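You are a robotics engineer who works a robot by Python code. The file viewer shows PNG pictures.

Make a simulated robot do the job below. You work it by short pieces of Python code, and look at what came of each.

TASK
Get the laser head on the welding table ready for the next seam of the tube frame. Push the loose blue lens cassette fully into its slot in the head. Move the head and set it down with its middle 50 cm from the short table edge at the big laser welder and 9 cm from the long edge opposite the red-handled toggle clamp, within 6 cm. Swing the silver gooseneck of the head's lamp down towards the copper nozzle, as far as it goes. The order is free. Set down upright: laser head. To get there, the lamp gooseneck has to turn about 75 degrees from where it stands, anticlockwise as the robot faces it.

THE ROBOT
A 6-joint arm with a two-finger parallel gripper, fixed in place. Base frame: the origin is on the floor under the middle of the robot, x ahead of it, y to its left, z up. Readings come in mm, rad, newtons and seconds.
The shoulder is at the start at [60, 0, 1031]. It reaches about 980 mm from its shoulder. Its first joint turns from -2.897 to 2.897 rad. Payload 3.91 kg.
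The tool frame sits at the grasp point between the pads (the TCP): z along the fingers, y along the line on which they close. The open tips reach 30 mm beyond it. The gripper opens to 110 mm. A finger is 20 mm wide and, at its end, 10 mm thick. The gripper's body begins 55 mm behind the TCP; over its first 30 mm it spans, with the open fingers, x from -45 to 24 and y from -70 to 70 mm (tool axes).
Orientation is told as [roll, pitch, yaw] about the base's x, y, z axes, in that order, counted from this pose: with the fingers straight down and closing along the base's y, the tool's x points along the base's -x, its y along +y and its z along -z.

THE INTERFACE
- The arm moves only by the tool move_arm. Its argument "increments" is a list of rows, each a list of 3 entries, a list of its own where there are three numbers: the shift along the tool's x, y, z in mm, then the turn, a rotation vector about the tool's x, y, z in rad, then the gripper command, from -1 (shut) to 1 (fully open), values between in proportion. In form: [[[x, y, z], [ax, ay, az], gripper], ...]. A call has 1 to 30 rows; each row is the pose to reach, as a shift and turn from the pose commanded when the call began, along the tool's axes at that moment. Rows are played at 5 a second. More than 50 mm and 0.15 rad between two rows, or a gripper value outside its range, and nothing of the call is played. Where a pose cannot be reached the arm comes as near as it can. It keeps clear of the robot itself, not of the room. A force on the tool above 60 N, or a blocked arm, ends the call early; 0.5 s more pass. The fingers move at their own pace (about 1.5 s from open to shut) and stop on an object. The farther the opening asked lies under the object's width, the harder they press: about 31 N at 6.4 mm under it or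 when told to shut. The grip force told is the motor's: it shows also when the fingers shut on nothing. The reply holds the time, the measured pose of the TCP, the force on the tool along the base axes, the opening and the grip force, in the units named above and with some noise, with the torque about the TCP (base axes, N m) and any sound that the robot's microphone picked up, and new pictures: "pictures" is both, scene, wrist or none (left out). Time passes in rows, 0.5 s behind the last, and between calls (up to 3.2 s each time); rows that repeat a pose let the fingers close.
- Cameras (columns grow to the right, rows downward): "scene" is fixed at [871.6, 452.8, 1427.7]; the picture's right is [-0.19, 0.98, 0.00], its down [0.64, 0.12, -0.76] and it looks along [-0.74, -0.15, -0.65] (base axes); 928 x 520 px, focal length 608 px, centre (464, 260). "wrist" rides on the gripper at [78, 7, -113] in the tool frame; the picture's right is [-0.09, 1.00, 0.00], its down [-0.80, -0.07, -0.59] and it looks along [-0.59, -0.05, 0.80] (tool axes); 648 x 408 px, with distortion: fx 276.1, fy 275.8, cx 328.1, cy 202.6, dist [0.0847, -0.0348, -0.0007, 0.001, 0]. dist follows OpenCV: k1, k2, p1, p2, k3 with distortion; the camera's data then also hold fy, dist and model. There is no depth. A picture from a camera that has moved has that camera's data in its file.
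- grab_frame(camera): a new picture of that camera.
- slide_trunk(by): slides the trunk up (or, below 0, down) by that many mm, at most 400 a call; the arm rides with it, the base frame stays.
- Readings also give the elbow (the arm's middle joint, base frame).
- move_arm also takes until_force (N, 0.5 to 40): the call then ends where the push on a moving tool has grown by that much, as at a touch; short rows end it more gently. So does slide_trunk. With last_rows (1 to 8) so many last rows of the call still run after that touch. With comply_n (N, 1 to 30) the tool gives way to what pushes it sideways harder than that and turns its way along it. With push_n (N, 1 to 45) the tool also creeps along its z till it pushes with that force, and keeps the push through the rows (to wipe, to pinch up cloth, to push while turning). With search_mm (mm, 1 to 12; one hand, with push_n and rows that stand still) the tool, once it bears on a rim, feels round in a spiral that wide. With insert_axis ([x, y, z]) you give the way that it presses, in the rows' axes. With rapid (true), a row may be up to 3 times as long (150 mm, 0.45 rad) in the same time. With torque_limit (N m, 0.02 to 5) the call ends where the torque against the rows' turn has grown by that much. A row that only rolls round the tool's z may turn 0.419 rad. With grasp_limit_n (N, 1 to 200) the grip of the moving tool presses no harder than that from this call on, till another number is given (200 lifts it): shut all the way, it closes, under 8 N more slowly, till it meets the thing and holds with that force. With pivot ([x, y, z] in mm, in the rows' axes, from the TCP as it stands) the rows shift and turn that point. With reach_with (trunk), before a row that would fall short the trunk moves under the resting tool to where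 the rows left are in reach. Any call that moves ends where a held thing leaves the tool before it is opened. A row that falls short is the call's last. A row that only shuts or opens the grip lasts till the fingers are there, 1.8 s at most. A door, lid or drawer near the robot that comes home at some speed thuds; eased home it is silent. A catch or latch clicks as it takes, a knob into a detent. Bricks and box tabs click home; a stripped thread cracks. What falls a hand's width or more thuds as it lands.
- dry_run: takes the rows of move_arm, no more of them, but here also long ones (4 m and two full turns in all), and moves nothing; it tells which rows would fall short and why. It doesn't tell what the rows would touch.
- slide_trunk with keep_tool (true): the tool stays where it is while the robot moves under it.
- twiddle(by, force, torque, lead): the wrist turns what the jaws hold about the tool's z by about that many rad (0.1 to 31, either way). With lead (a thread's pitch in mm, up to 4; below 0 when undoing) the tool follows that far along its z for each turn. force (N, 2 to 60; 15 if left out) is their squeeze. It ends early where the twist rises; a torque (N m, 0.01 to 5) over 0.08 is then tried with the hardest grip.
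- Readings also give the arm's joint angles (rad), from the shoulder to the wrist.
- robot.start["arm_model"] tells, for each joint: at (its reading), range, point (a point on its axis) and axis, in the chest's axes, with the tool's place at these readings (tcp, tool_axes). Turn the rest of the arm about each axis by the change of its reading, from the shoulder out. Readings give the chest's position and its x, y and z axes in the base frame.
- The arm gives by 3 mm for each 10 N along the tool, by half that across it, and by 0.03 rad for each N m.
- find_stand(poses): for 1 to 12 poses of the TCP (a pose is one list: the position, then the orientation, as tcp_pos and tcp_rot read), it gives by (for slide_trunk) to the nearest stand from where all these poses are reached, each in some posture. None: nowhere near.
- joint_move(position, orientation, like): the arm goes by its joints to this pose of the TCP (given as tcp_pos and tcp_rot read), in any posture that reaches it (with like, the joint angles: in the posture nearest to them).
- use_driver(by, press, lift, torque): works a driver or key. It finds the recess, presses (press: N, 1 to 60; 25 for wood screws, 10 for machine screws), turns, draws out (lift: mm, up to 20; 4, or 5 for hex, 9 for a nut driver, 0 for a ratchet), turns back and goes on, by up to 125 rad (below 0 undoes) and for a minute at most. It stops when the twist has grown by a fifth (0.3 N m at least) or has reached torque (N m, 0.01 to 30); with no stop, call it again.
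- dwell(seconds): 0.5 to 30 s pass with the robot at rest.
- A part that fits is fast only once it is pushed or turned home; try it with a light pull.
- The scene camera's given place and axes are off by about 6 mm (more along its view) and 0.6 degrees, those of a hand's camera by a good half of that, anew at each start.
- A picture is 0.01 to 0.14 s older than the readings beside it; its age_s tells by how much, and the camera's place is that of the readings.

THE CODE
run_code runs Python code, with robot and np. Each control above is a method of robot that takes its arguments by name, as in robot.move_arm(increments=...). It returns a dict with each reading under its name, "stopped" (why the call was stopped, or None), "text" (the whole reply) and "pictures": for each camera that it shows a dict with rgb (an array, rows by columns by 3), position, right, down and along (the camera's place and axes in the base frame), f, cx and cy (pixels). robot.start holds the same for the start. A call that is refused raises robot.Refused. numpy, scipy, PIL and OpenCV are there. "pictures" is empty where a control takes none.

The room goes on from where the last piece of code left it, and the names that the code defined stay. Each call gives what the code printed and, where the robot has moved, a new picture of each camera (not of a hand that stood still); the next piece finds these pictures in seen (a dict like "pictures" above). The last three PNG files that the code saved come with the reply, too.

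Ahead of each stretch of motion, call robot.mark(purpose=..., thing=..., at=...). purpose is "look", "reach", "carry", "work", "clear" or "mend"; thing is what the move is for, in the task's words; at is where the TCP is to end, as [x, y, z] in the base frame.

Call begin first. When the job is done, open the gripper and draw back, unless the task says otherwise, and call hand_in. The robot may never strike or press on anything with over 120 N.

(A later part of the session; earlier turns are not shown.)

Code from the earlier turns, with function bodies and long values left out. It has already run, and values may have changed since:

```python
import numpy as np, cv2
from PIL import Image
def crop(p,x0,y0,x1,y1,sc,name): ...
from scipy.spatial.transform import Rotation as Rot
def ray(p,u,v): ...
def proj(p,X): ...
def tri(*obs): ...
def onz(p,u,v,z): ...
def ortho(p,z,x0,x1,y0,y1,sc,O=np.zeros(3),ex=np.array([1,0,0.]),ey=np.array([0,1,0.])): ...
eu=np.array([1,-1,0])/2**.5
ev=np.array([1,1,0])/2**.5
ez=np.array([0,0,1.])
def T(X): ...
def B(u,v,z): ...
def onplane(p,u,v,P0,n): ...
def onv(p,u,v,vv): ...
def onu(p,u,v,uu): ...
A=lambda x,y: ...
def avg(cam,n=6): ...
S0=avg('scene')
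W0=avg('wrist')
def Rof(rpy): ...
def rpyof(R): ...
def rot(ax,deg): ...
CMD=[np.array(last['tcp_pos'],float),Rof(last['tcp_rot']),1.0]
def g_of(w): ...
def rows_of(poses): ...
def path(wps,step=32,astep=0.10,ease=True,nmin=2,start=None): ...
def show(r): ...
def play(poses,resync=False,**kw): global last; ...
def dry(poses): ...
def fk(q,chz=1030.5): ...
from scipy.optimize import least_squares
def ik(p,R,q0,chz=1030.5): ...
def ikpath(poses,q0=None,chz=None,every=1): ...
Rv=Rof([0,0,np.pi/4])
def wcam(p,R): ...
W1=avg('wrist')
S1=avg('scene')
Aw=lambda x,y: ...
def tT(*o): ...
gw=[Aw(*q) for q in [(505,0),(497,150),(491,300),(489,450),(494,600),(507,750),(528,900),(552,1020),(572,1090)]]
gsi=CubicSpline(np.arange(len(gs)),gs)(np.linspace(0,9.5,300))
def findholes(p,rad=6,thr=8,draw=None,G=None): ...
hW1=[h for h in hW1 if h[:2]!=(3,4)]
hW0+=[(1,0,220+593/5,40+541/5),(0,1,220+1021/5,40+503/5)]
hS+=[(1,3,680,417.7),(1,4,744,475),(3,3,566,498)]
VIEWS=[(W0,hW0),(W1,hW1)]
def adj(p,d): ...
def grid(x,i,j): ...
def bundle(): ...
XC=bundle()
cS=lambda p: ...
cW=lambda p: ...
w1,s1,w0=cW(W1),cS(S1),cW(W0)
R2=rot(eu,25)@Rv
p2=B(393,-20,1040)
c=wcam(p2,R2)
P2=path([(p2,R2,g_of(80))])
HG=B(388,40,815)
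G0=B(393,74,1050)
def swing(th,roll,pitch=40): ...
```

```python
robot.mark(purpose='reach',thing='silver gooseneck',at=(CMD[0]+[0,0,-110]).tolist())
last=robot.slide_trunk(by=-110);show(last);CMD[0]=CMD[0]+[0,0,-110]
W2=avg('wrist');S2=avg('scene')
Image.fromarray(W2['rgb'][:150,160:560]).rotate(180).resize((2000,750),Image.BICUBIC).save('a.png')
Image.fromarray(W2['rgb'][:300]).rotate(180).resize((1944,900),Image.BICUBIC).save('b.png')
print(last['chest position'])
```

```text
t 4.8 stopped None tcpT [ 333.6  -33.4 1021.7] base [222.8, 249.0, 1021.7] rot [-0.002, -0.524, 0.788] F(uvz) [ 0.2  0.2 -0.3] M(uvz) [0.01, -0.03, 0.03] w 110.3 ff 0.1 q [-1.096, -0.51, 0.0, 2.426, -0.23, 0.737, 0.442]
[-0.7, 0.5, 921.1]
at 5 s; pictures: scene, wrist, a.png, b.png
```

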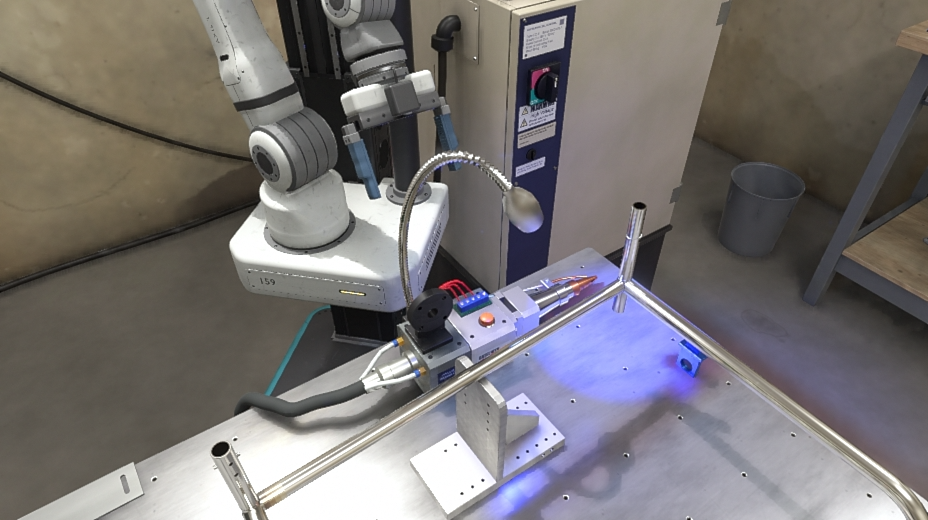

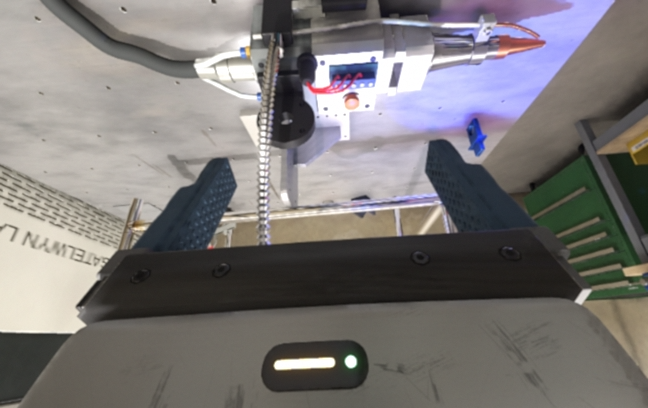

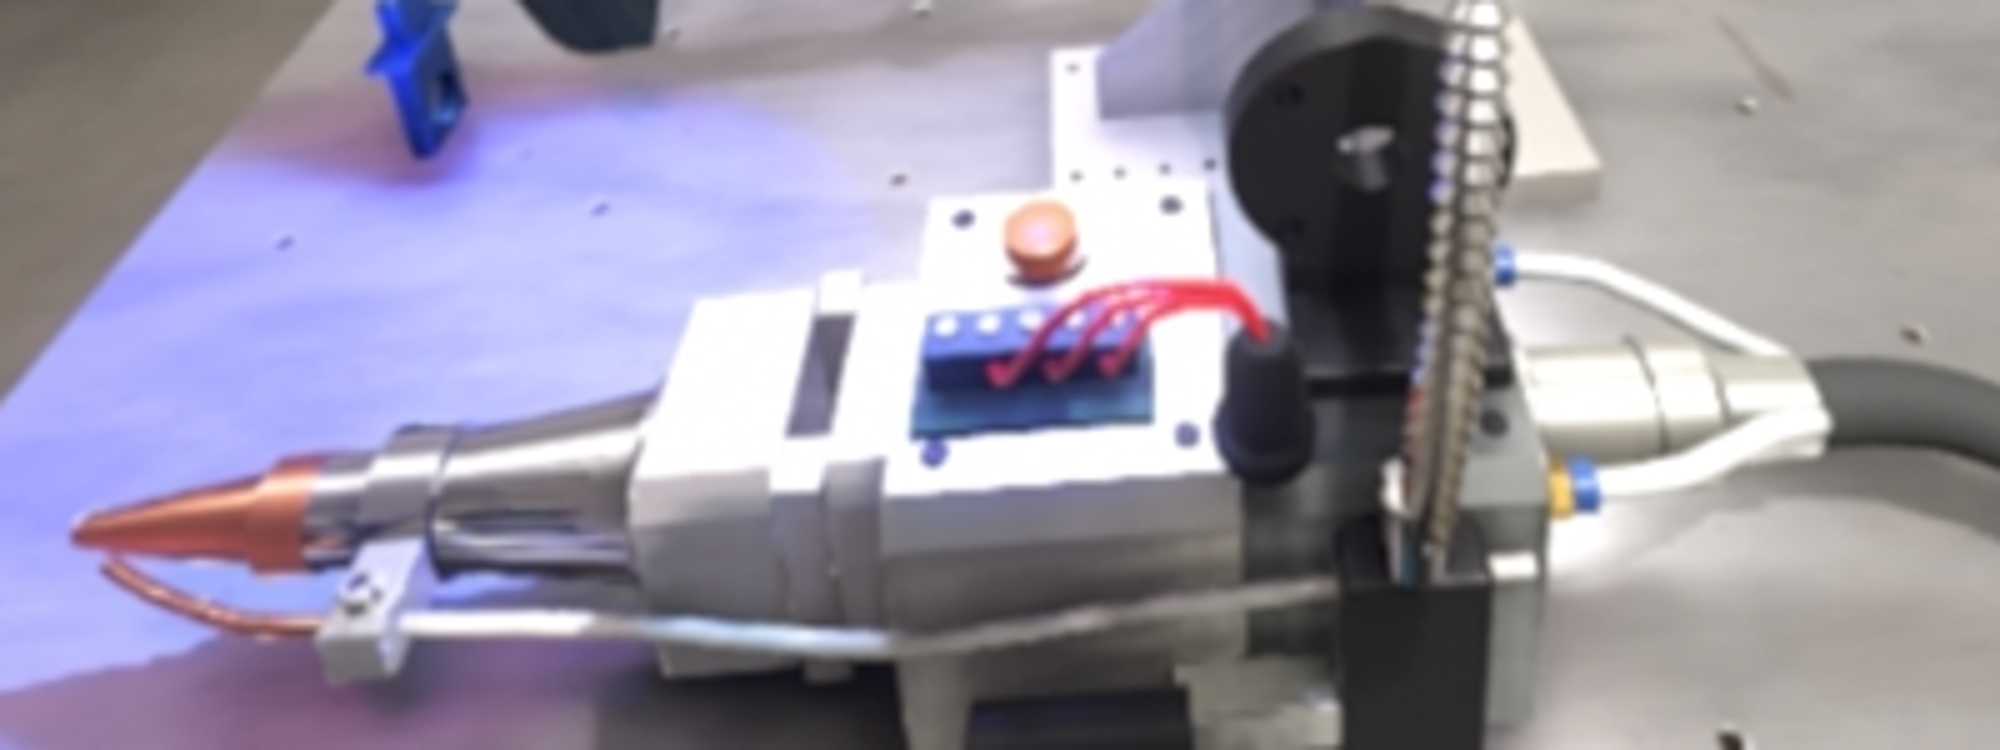

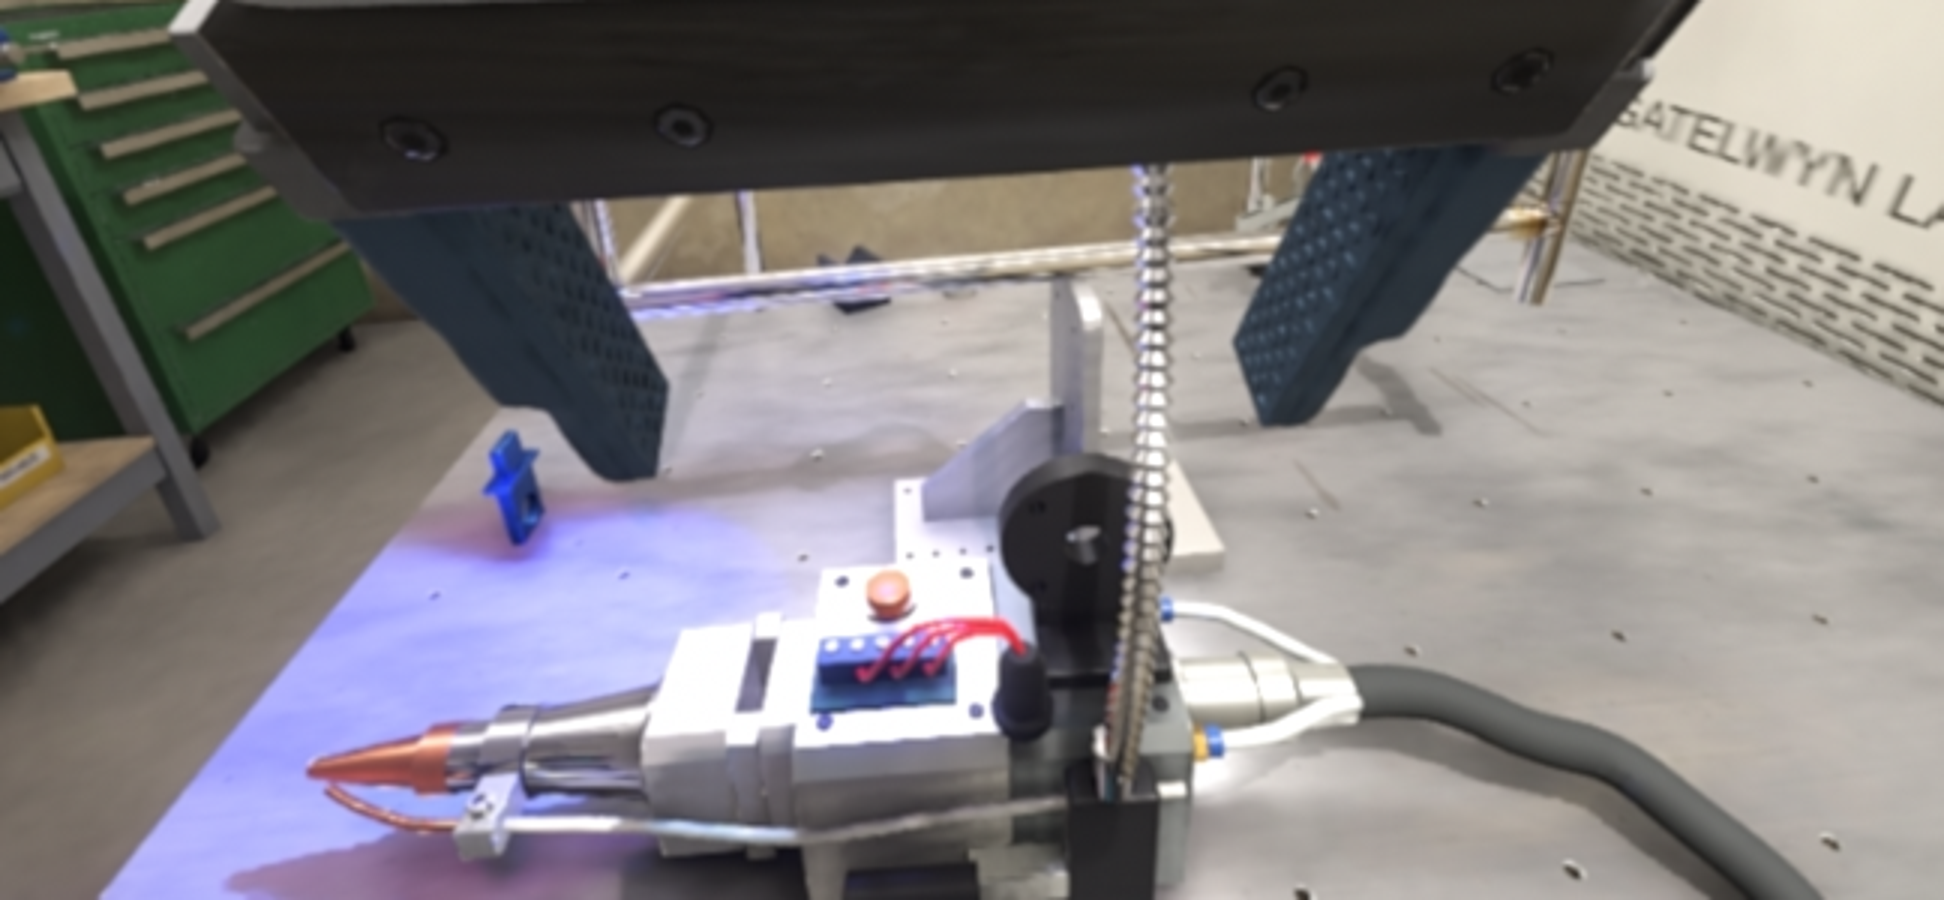

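```python
G=lambda i,j:grid(XC,i,j)
def addview(W,name=None,tol=1.6):
    global XC
    h=findholes(cW(W),rad=4,draw=name,G=G)
    e=np.array([np.array(x[2:])-proj(cW(W),G(*x[:2])) for x in h]);print([(x[:2],np.round(d,1).tolist()) for x,d in zip(h,e)])
    h=[x for x,d in zip(h,e) if np.linalg.norm(d-np.median(e,0))<tol]
    if len(h)>1: VIEWS.append((W,h));XC=bundle()
addview(W2)
w2,w1,s1,w0=cW(W2),cW(W1),cS(S1),cW(W0)
A2=lambda x,y:(560-x/5,150-y/5)
print('screw1',tT((w2,*A2(1170,204)),(w1,*Aw(732,208)),(s1,*A(528,826))))
print('screw2',tT((w2,*A2(963,218)),(w1,*Aw(900,197)),(s1,*A(656,765))))
print('screw3',tT((w2,*A2(933,454)),(w0,220+392/5,40+958/5),(s1,*A(552,653))))
print('tip',tT((w2,*A2(75,535)),(s1,596.75,277.5),(w0,397.6,153)))
print('slot',tT((w2,*A2(822,373)),(s1,508,304.5),(w0,324.2,227)))
for n,xy in dict(s4=(1187,435),s5=(1493,423),tl=(885,492),tr=(1238,480),fl=(930,197),fr=(1208,180)).items(): print(n,T(onz(w2,*A2(*xy),828.5)))
for n,xy in dict(gbase=(1420,570),blkTL=(1343,590),blkTR=(1487,585),blkBackL=(1345,522),tube=(900,645),tube2=(1335,587),gland=(1263,450),glandtop=(1263,340)).items(): print(n,[onv(w2,*A2(*xy),v) for v in (15,25,35,45,55)])
Image.fromarray((255*(W2['rgb'][:110,230:340]/255.)**.55).astype(np.uint8)).rotate(180).resize((1100,1100),Image.BICUBIC).save('a.png')
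crop((255*(S1['rgb']/255.)**.55).astype(np.uint8),380,260,480,360,11,'b.png')
crop((255*(W0['rgb']/255.)**.7).astype(np.uint8),240,170,360,250,11,'c.png')
```

```text
[((0, 2), [0.9, 0.5]), ((1, 2), [0.6, 0.6]), ((2, 2), [0.8, 0.5]), ((3, 4), [1.4, -0.6]), ((3, 5), [0.8, 0.3]), ((5, 0), [0.6, 0.3]), ((5, 2), [1.4, 0.5]), ((5, 6), [3.8, 1.1]), ((6, 0), [0.1, 0.4]), ((6, 1), [0.5, 0.7]), ((6, 2), [1.2, 0.6]), ((7, 1), [0.6, 0.5]), ((7, 2), [1.0, 0.6]), ((7, 3), [0.6, 0.3]), ((7, 4), [1.0, 0.7]), ((8, 2), [0.6, 0.7]), ((8, 3), [0.6, 0.6]), ((8, 4), [0.3, 0.2]), ((9, 3), [0.4, 0.5]), ((9, 4), [0.5, 0.8])]
cost 22.339408222198962 152 
 [4.5095, -4.2188, 3.3135, 0.0011, -1.7729, -0.6308, -6.7585, 0.0048, -0.0042, 0.0035, -0.1453, -0.7627, 1.381, -0.0004, -0.0, 0.0016] 
 [1.4826, 1.1396, 2.1119, 0.0028, 2.7513, 2.1558, 1.8668, 0.002, 0.0025, 0.0021, 1.613, 1.8302, 1.7966, 0.0014, 0.0026, 0.0015]
screw1 (array([338.8, 118.8, 829.8]), [[-0.5, -0.6], [0.7, 0.7], [-0.3, -0.0]])
screw2 (array([286.8, 120.6, 830.1]), [[-0.5, -0.4], [0.6, 0.5], [-0.2, -0.0]])
screw3 (array([284. ,  54.8, 829.9]), [[-0.1, -0.2], [0.2, 0.0], [-0.1, -0.1]])
tip (array([ 83.5,  94.9, 789.4]), [[-1.3, 0.1], [-0.3, -0.5], [0.7, -0.3]])
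slot (array([255.1,  88.5, 818.8]), [[-0.2, -0.2], [-0.1, -0.2], [0.3, 0.0]])
s4 [336.3  54.4 828.5]
s5 [399.8  50.6 828.5]
tl [274.7  48.8 828.5]
tr [345.5  43.1 828.5]
fl [276.9 132.  828.5]
fr [348.8 128.7 828.5]
gbase [array([375.1,  15. , 837.5]), array([378. ,  25. , 823.4]), array([380.9,  35. , 809.2]), array([383.7,  45. , 795.1]), array([386.6,  55. , 780.9])]
blkTL [array([361.1,  15. , 834.3]), array([363.2,  25. , 820. ]), array([365.2,  35. , 805.6]), array([367.3,  45. , 791.3]), array([369.4,  55. , 777. ])]
blkTR [array([387.5,  15. , 832. ]), array([391.1,  25. , 817.5]), array([394.7,  35. , 803.1]), array([398.4,  45. , 788.6]), array([402. ,  55. , 774.2])]
blkBackL [array([361.4,  15. , 851.3]), array([363.5,  25. , 838. ]), array([365.6,  35. , 824.6]), array([367.7,  45. , 811.3]), array([369.8,  55. , 798. ])]
tube [array([281.6,  15. , 832.7]), array([279. ,  25. , 818.3]), array([276.4,  35. , 803.9]), array([273.9,  45. , 789.5]), array([271.3,  55. , 775.1])]
tube2 [array([359.6,  15. , 835.3]), array([361.6,  25. , 821. ]), array([363.6,  35. , 806.7]), array([365.6,  45. , 792.5]), array([367.6,  55. , 778.2])]
gland [array([347.2,  15. , 870.3]), array([348.4,  25. , 858.1]), array([349.7,  35. , 845.9]), array([351. ,  45. , 833.7]), array([352.2,  55. , 821.4])]
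glandtop [array([347.6,  15. , 894.9]), array([348.9,  25. , 884.1]), array([350.2,  35. , 873.3]), array([351.5,  45. , 862.5]), array([352.8,  55. , 851.8])]
at 5 s; pictures: a.png, b.png, c.png
```

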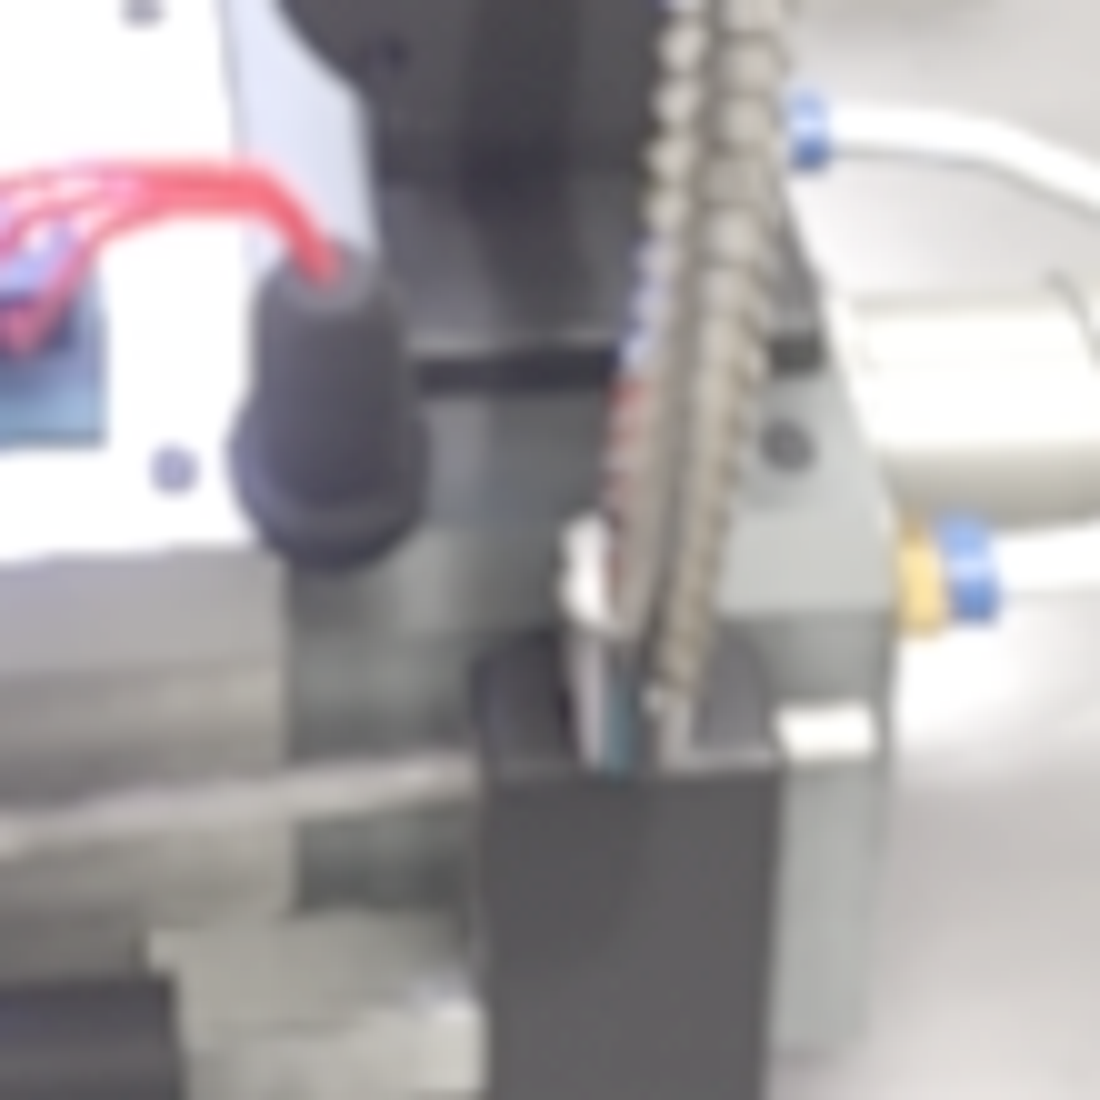

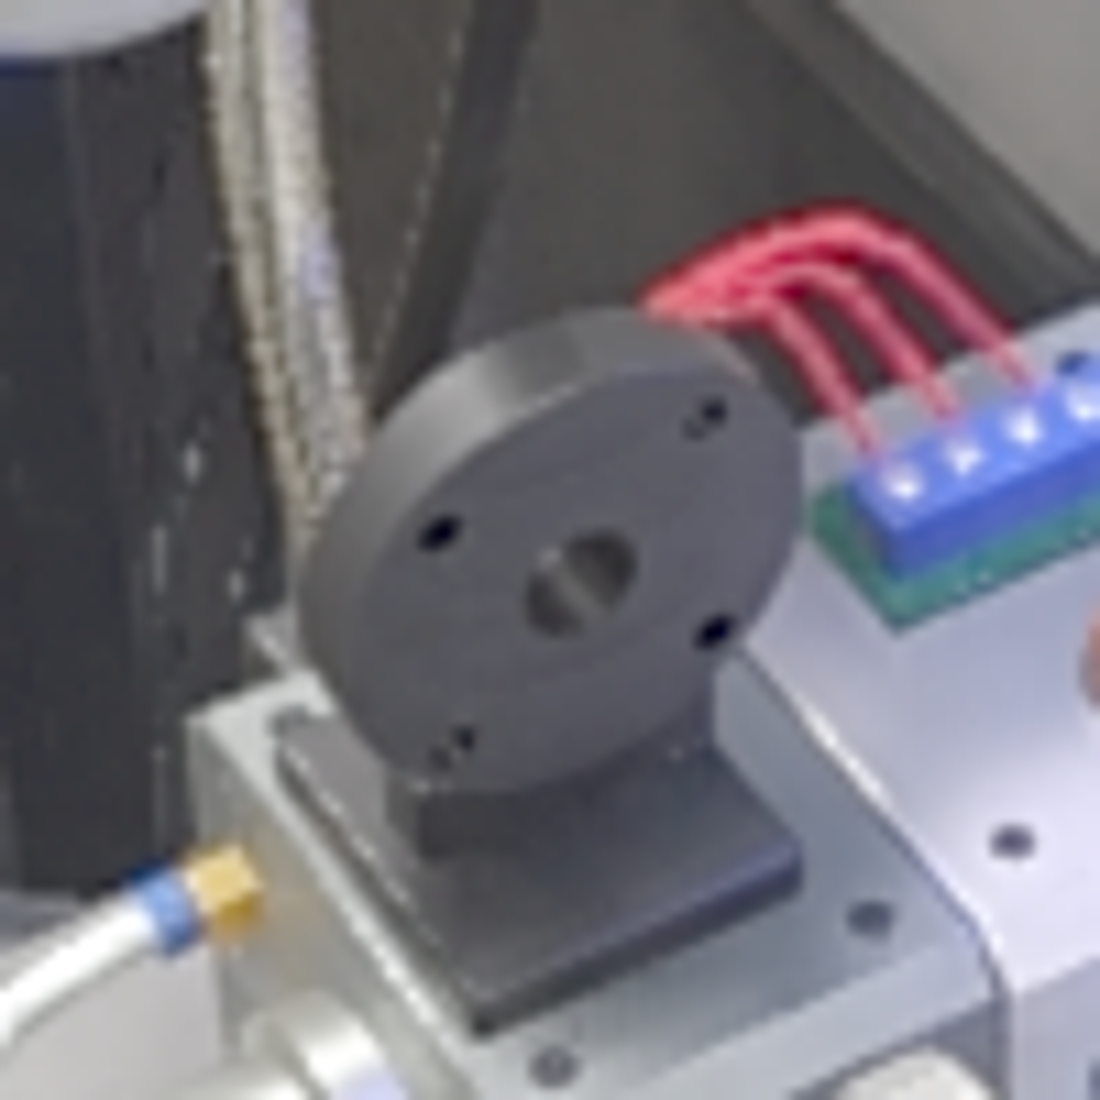

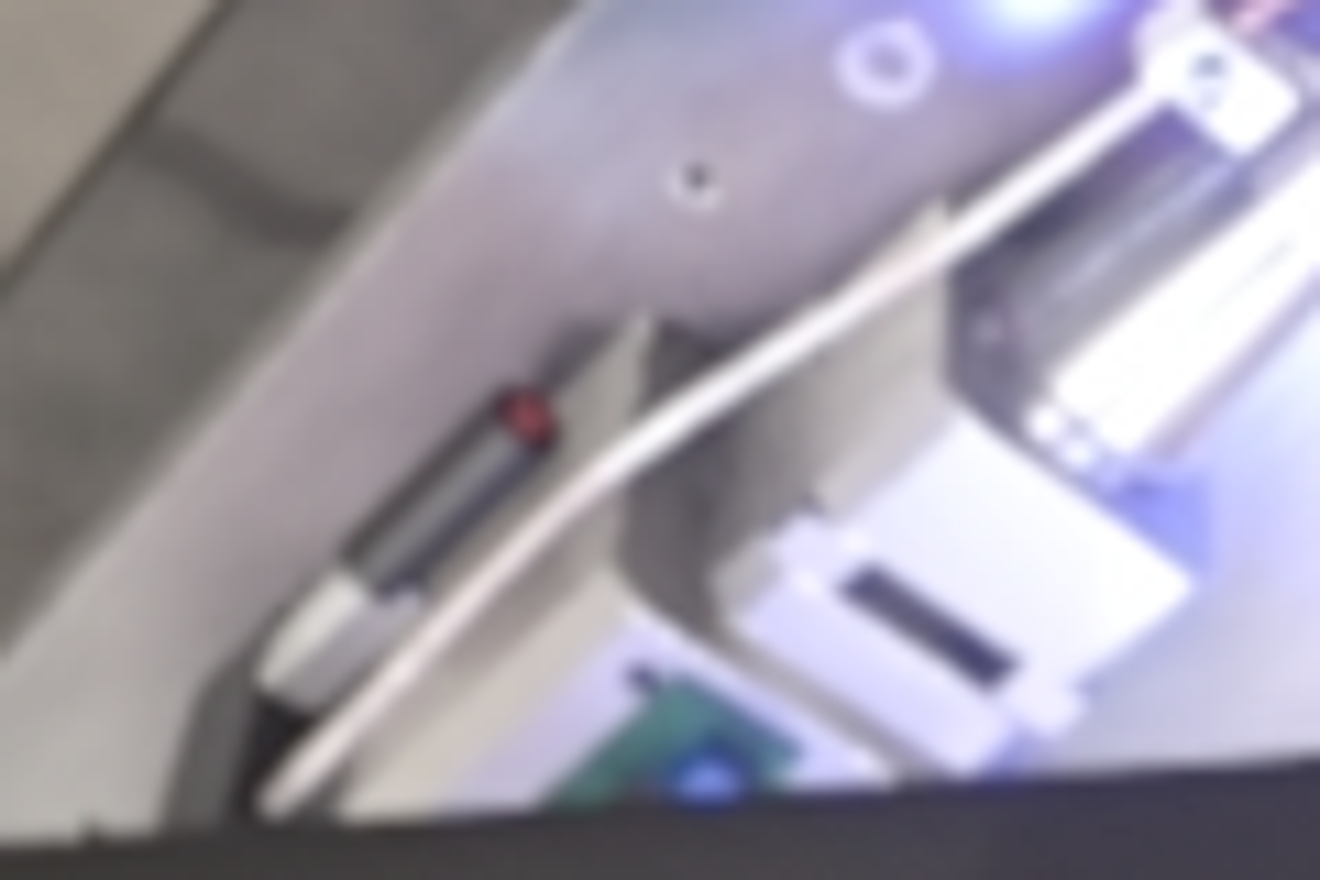

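```python
GP=[]
for q in gw[2:]:
    res=[tri((w1,*q),(s1,*g)) for g in gsi];e=[np.abs(x[1]).sum() for x in res];i=np.argmin(e);GP.append(res[i][0])
print(T(np.array(GP)))
Rh=rot(ez,-2.2);hu,hv=Rh@eu,Rh@ev
HG=B(380,33,818);G0=B(393,75,1045)
Rg=Rh@rot(eu,42)@Rv
pg=G0-8*Rg[:,2]
P=path([(B(388,8,1058),Rh@rot(eu,38)@Rv,g_of(60)),(pg,Rg,g_of(45))],step=26)
robot.mark(purpose='reach',thing='silver gooseneck',at=pg.tolist())
r=play(P)
W3=avg('wrist');S3=avg('scene')
Image.fromarray(W3['rgb'][:300]).rotate(180).resize((1944,900),Image.BICUBIC).save('a.png')
crop(S3,320,80,620,380,4,'b.png')
print(proj(cW(W3),GP))
```

```text
[[ 392.4   47.8  943.1]
 [ 393.6   54.3  980.1]
 [ 393.7   63.1 1013.7]
 [ 393.    74.8 1044.5]
 [ 391.5   90.1 1073.7]
 [ 389.2  105.9 1096.5]
 [ 386.9  117.6 1109.5]]
t 6.9 stopped None tcpT [ 393.2   72.3 1052.1] base [339.6, 281.6, 1052.1] rot [0.0, -0.727, 0.746] F(uvz) [-0.  -0.3  0.2] M(uvz) [-0.01, 0.0, -0.01] w 46.8 ff 0.0 q [-0.813, -0.335, 0.0, 2.295, -0.103, 0.456, 0.141]
["joints allow a turn about the tool's z of: [2.793, -3.142]"]
[[310.1 -42.2]
 [313.9  39.8]
 [320.  115.5]
 [327.7 183.1]
 [336.7 242.5]
 [345.6 283.9]
 [351.8 304.8]]
at 7 s; pictures: scene, wrist, a.png, b.png
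```

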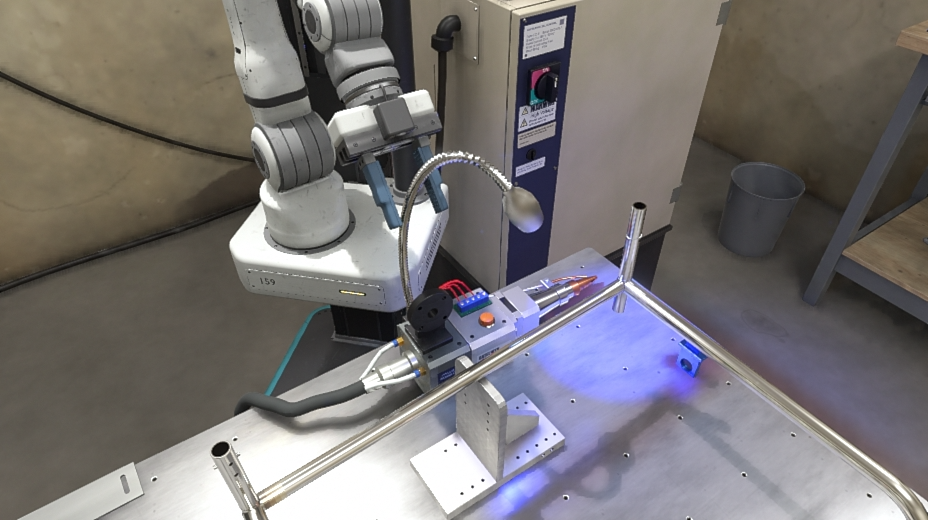

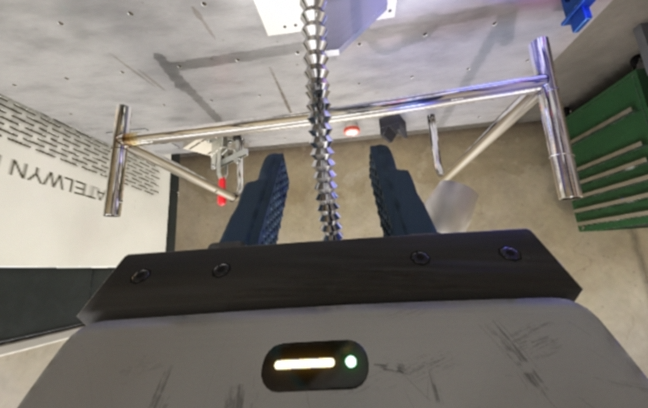

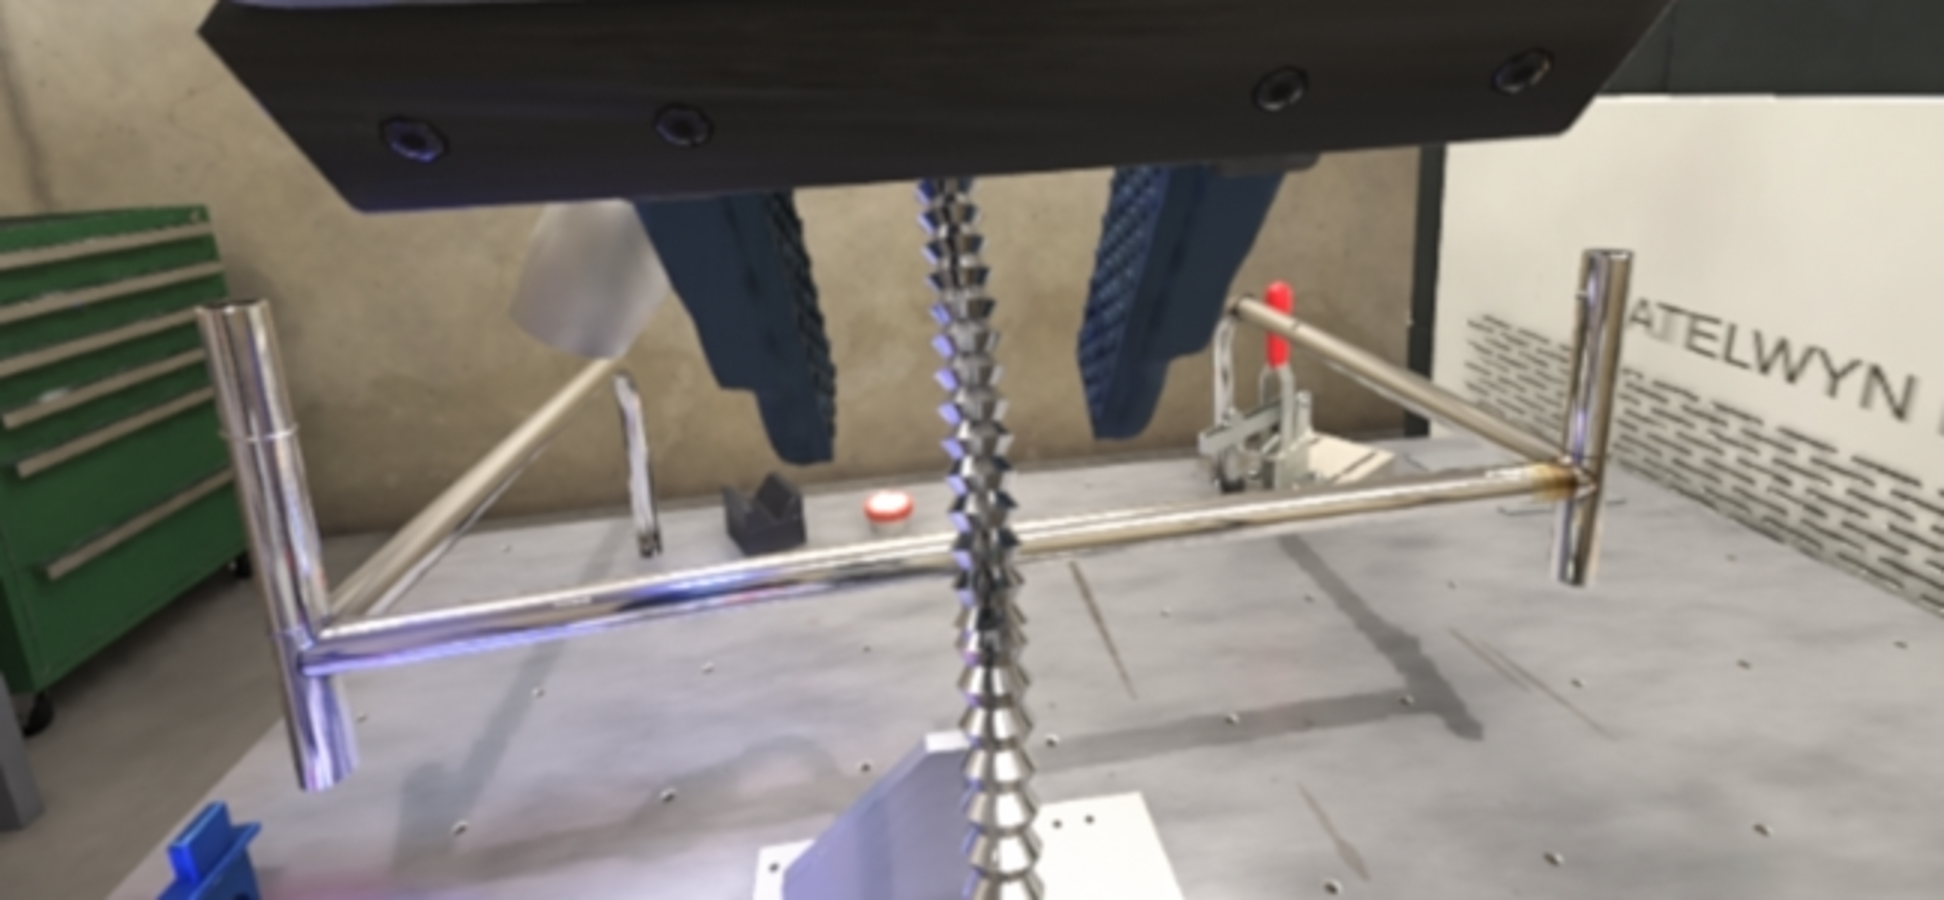

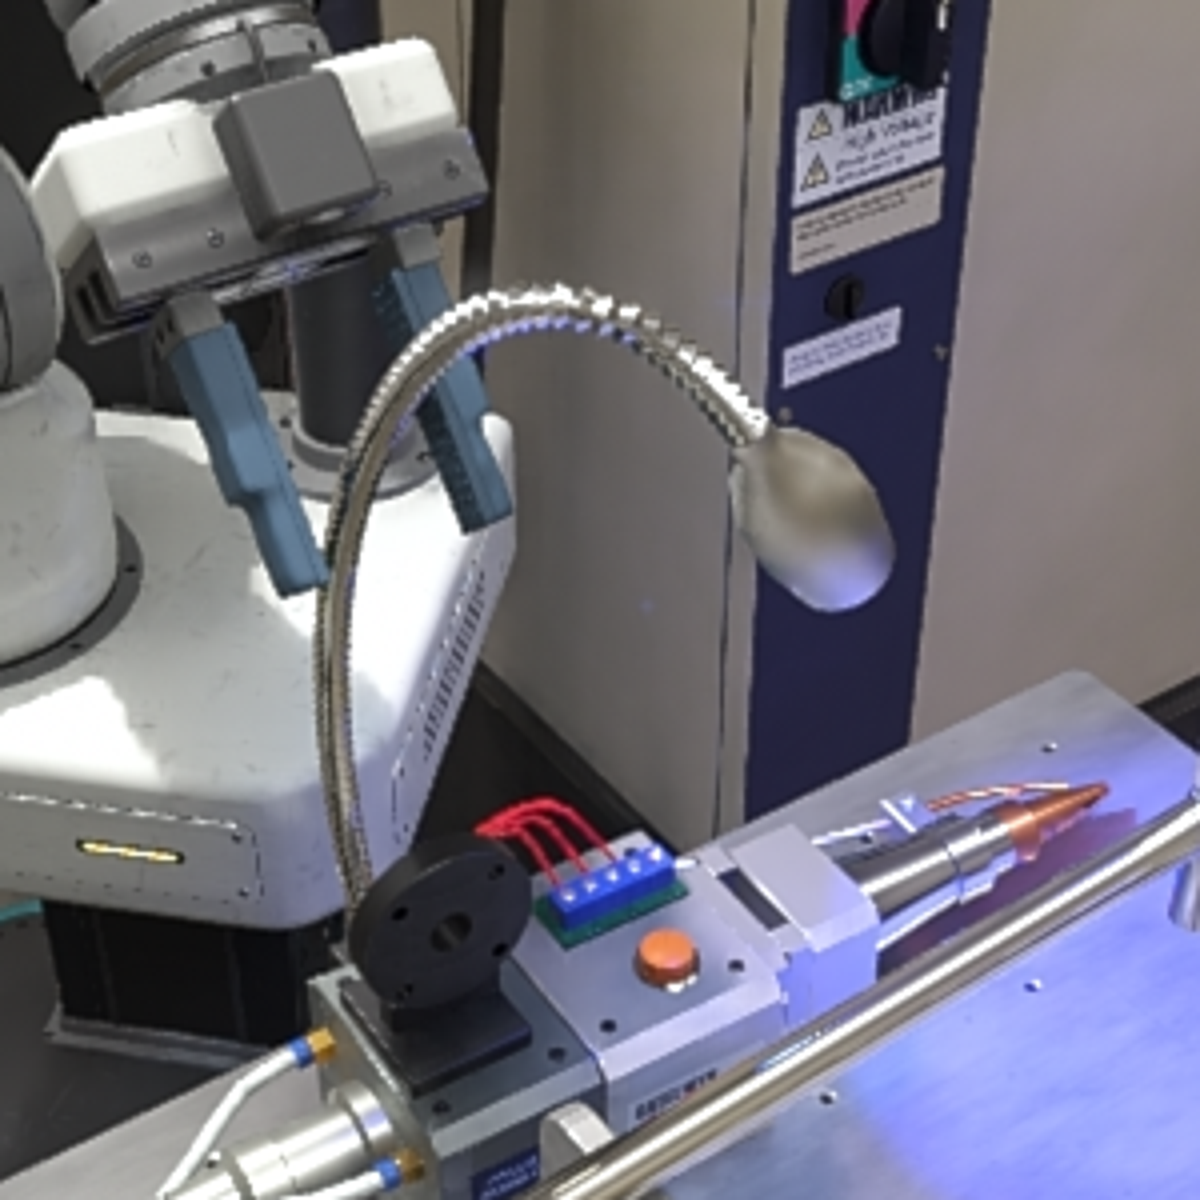

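```python
def sw(th,w=22):
    R=rot(hv,-th*.87)@Rg;g=HG+rot(hv,-th)@(G0-HG);return (g-8*R[:,2],R,g_of(w))
P=[sw(t) for t in np.arange(2,30.1,2)]
robot.mark(purpose='work',thing='silver gooseneck',at=P[-1][0].tolist())
r=play(P,until_force=8)
W4=avg('wrist',3);S4=avg('scene',3)
def overlay(p,pts,name,box=None,sc=3):
    box=box or (0,0,p['rgb'].shape[1],p['rgb'].shape[0])
    im=cv2.resize(p['rgb'][box[1]:box[3],box[0]:box[2]],None,fx=sc,fy=sc,interpolation=cv2.INTER_CUBIC)
    for u,v in np.atleast_2d(proj(p,pts)): cv2.circle(im,(int((u-box[0])*sc),int((v-box[1])*sc)),3,(0,255,0),-1)
    Image.fromarray(im).save(name)
GM=np.array(GP+[B(332,172,1089),B(293.5,172,1028)])
HP=np.array([B(338.8,118.8,829.8),B(286.8,120.6,830.1),B(284,54.8,829.9),B(83.5,94.9,789.4),B(255.1,88.5,818.8)])
gm=lambda th:HG+(GM-HG)@rot(hv,-th).T
overlay(cS(S4),np.r_[gm(28.5),HP],'a.png',(340,80,720,420))
```

```text
t 12.2 stopped None tcpT [ 275.4   75.7 1027.6] base [258.8, 367.3, 1027.6] rot [-0.58, -0.645, 1.119] F(uvz) [ 1.6 -0.4  1. ] M(uvz) [0.01, -0.05, 0.01] w 22.0 ff 1.1 q [-1.408, -0.113, 0.0, 2.225, -1.025, 0.897, 1.11]
["joints allow a turn about the tool's z of: [1.745, -4.014]"]
at 12 s; pictures: scene, wrist, a.png
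```

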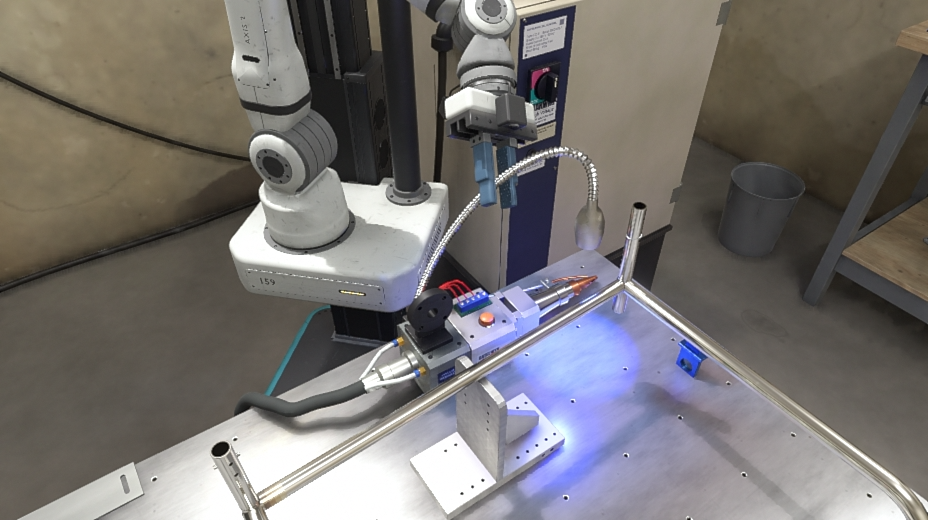

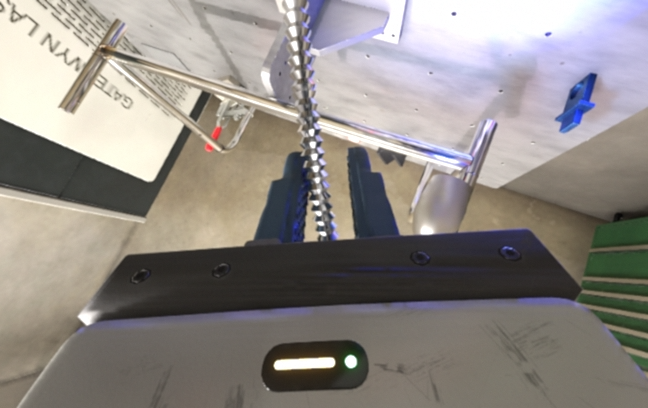

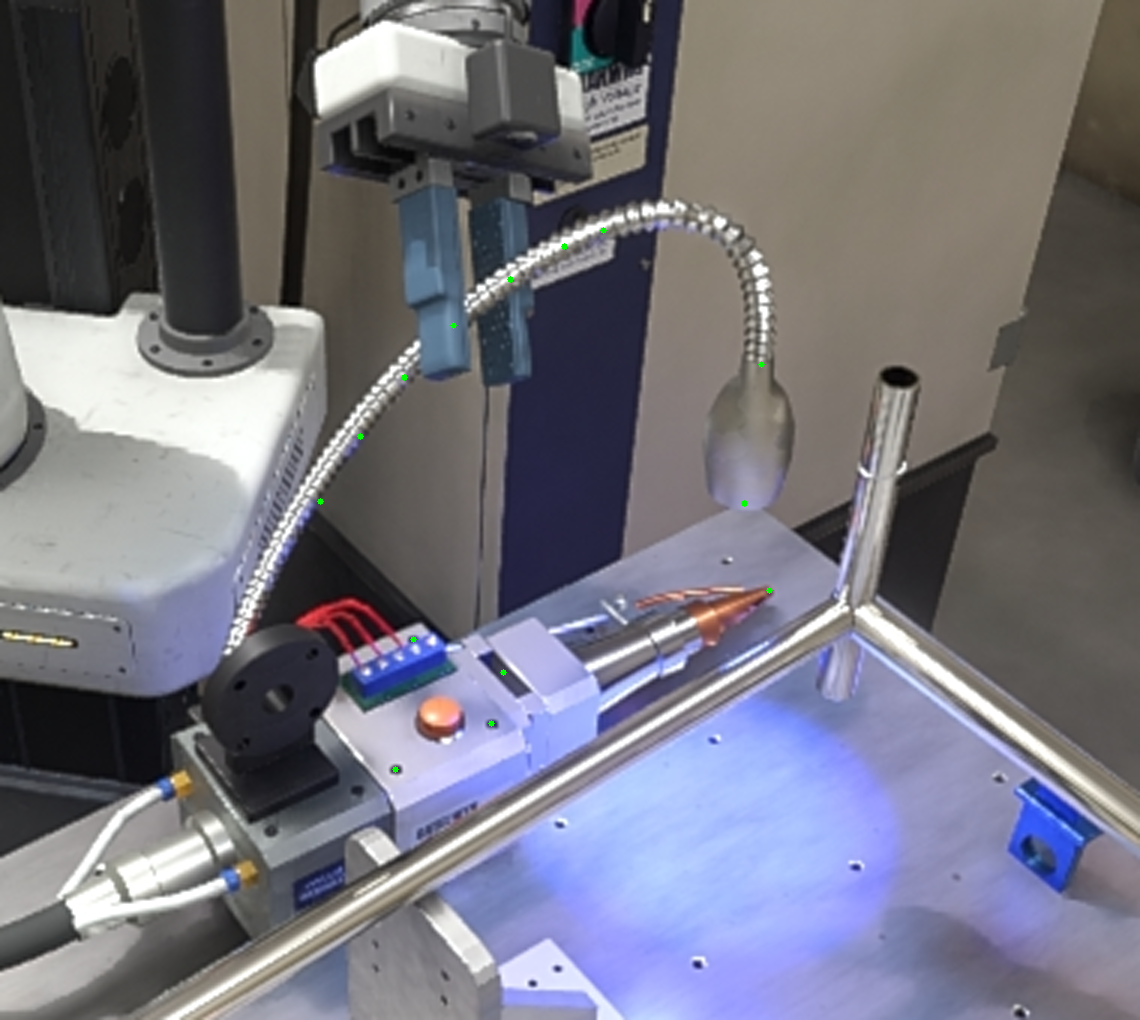

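```python
robot.mark(purpose='work',thing='silver gooseneck',at=sw(77)[0].tolist())
P=[sw(t) for t in [32,35,39,43,47,51,55,59,62,65,67,68]]
r=play(P)
if not r['stopped'] and np.linalg.norm(r['contact_force'])<4:
    P=[sw(t) for t in np.arange(68.7,79.5,.7)]
    r=play(P,until_force=3)
W5=avg('wrist',3);S5=avg('scene',3)
def hand_angle():
    d=np.array(last['tcp_pos'])+8*Rof(last['tcp_rot'])[:,2]-HG;d0=G0-HG
    return np.degrees(np.arctan2(-d@hu,d[2])-np.arctan2(-d0@hu,d0[2]))
print(hand_angle())
overlay(cS(S5),np.r_[gm(75),HP],'a.png',(340,130,740,420),4)
```

```text
t 15.1 stopped None tcpT [169.6  80.4 917.7] base [187.3, 445.4, 917.7] rot [-1.158, -0.353, 1.405] F(uvz) [-0.6  0.1  1.7] M(uvz) [-0.04, 0.01, 0.0] w 22.0 ff 0.6 q [-1.709, 0.431, 0.0, 2.072, -1.218, 1.349, 1.3]
["joints allow a turn about the tool's z of: [1.571, -4.189]"]
t 18.1 stopped stopped in row 13: the force on the tool changed by as much as was asked; the commanded pose now lies on the row's line, as far along as the tool got tcpT [160.2  81.4 889.2] base [181.3, 452.8, 889.2] rot [-1.255, -0.276, 1.435] F(uvz) [ 1.1 -0.3  1.2] M(uvz) [-0.04, -0.01, 0.04] w 22.0 ff 0.2 q [-1.731, 0.545, 0.0, 2.039, -1.236, 1.421, 1.306]
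["joints allow a turn about the tool's z of: [1.571, -4.189]", "stopped in row 13: the force on the tool changed by as much as was asked; the commanded pose now lies on the row's line, as far along as the tool got"]
75.20656509823662
at 18 s; pictures: scene, wrist, a.png
```

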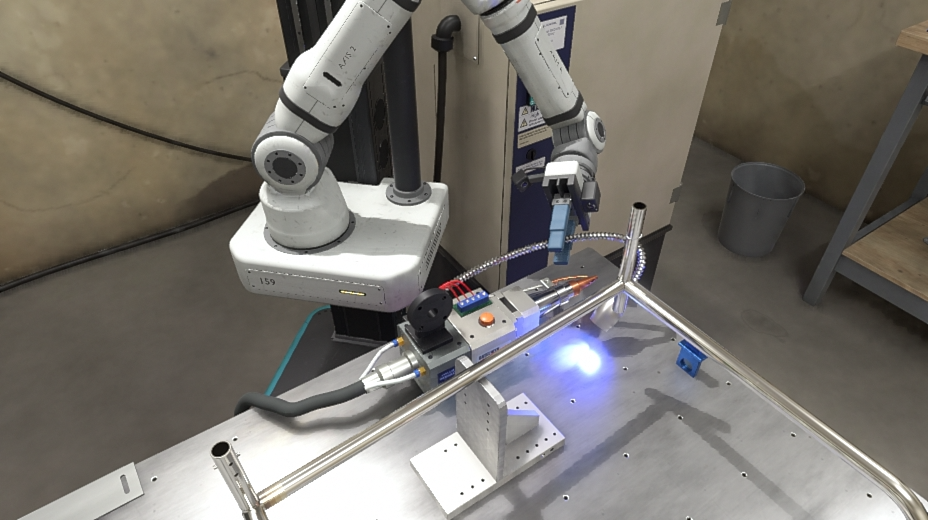

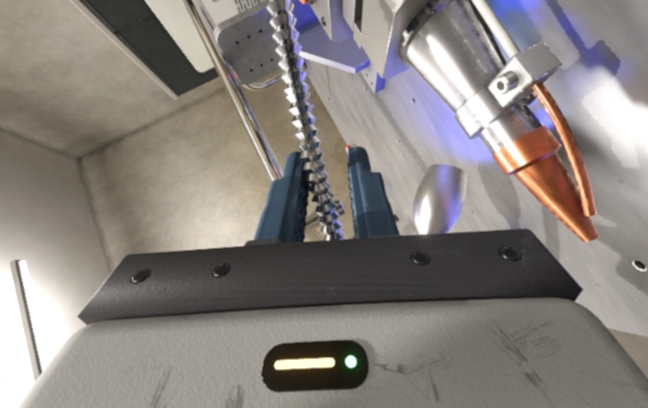

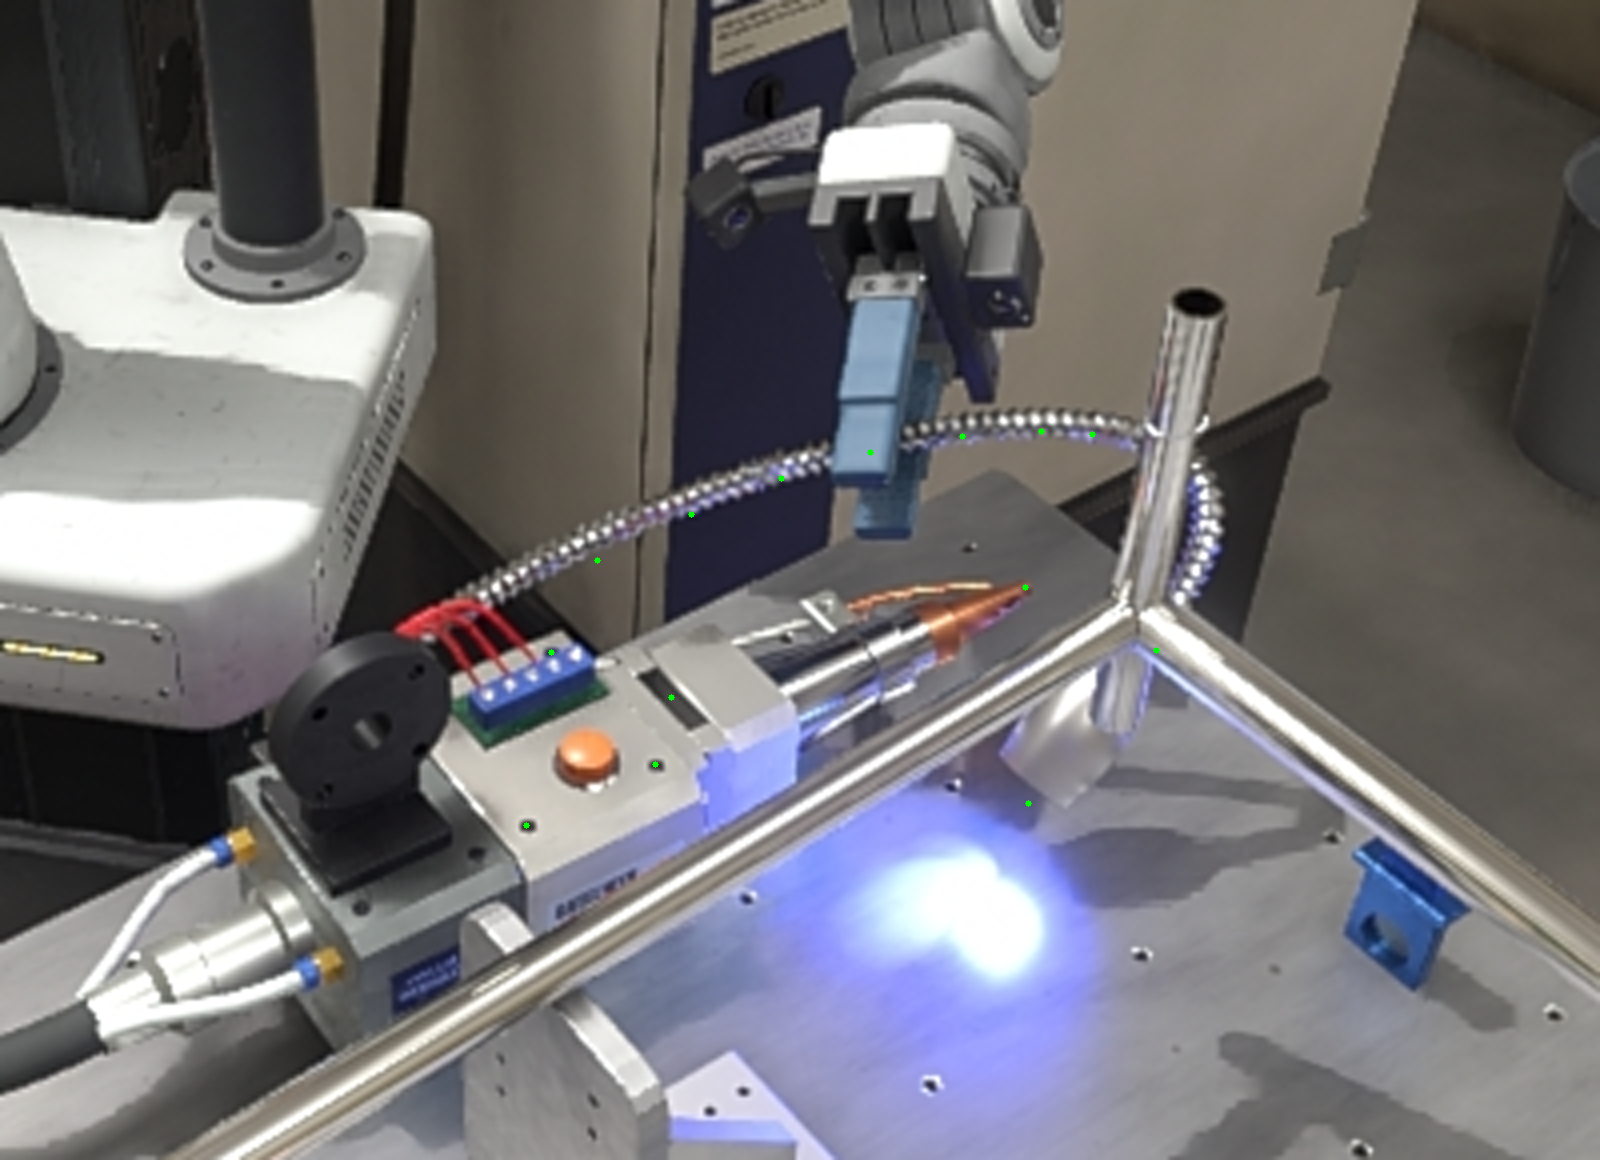

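```python
th0=hand_angle()
P=[sw(t) for t in np.arange(th0+.35,th0+4,.35)]
r=play(P,until_force=3.5);print(hand_angle())
W6=avg('wrist',3);S6=avg('scene',3)
overlay(cS(S6),np.r_[gm(75),HP],'a.png',(340,130,740,420),4)
d=np.abs(S6['rgb'].astype(float)-S5['rgb']).clip(0,85)*3
crop(d.astype(np.uint8),340,130,740,420,3,'b.png')
```

```text
t 19.1 stopped stopped in row 2: the force on the tool changed by as much as was asked; the commanded pose now lies on the row's line, as far along as the tool got tcpT [158.   79.3 888.9] base [178.3, 452.8, 888.9] rot [-1.258, -0.267, 1.437] F(uvz) [ 1.2 -0.5  1.4] M(uvz) [-0.01, -0.04, 0.06] w 22.0 ff 1.1 q [-1.735, 0.545, 0.0, 2.037, -1.234, 1.426, 1.299]
["joints allow a turn about the tool's z of: [1.571, -4.189]", "stopped in row 2: the force on the tool changed by as much as was asked; the commanded pose now lies on the row's line, as far along as the tool got"]
75.42841453028177
at 19 s; pictures: scene, wrist, a.png, b.png
```

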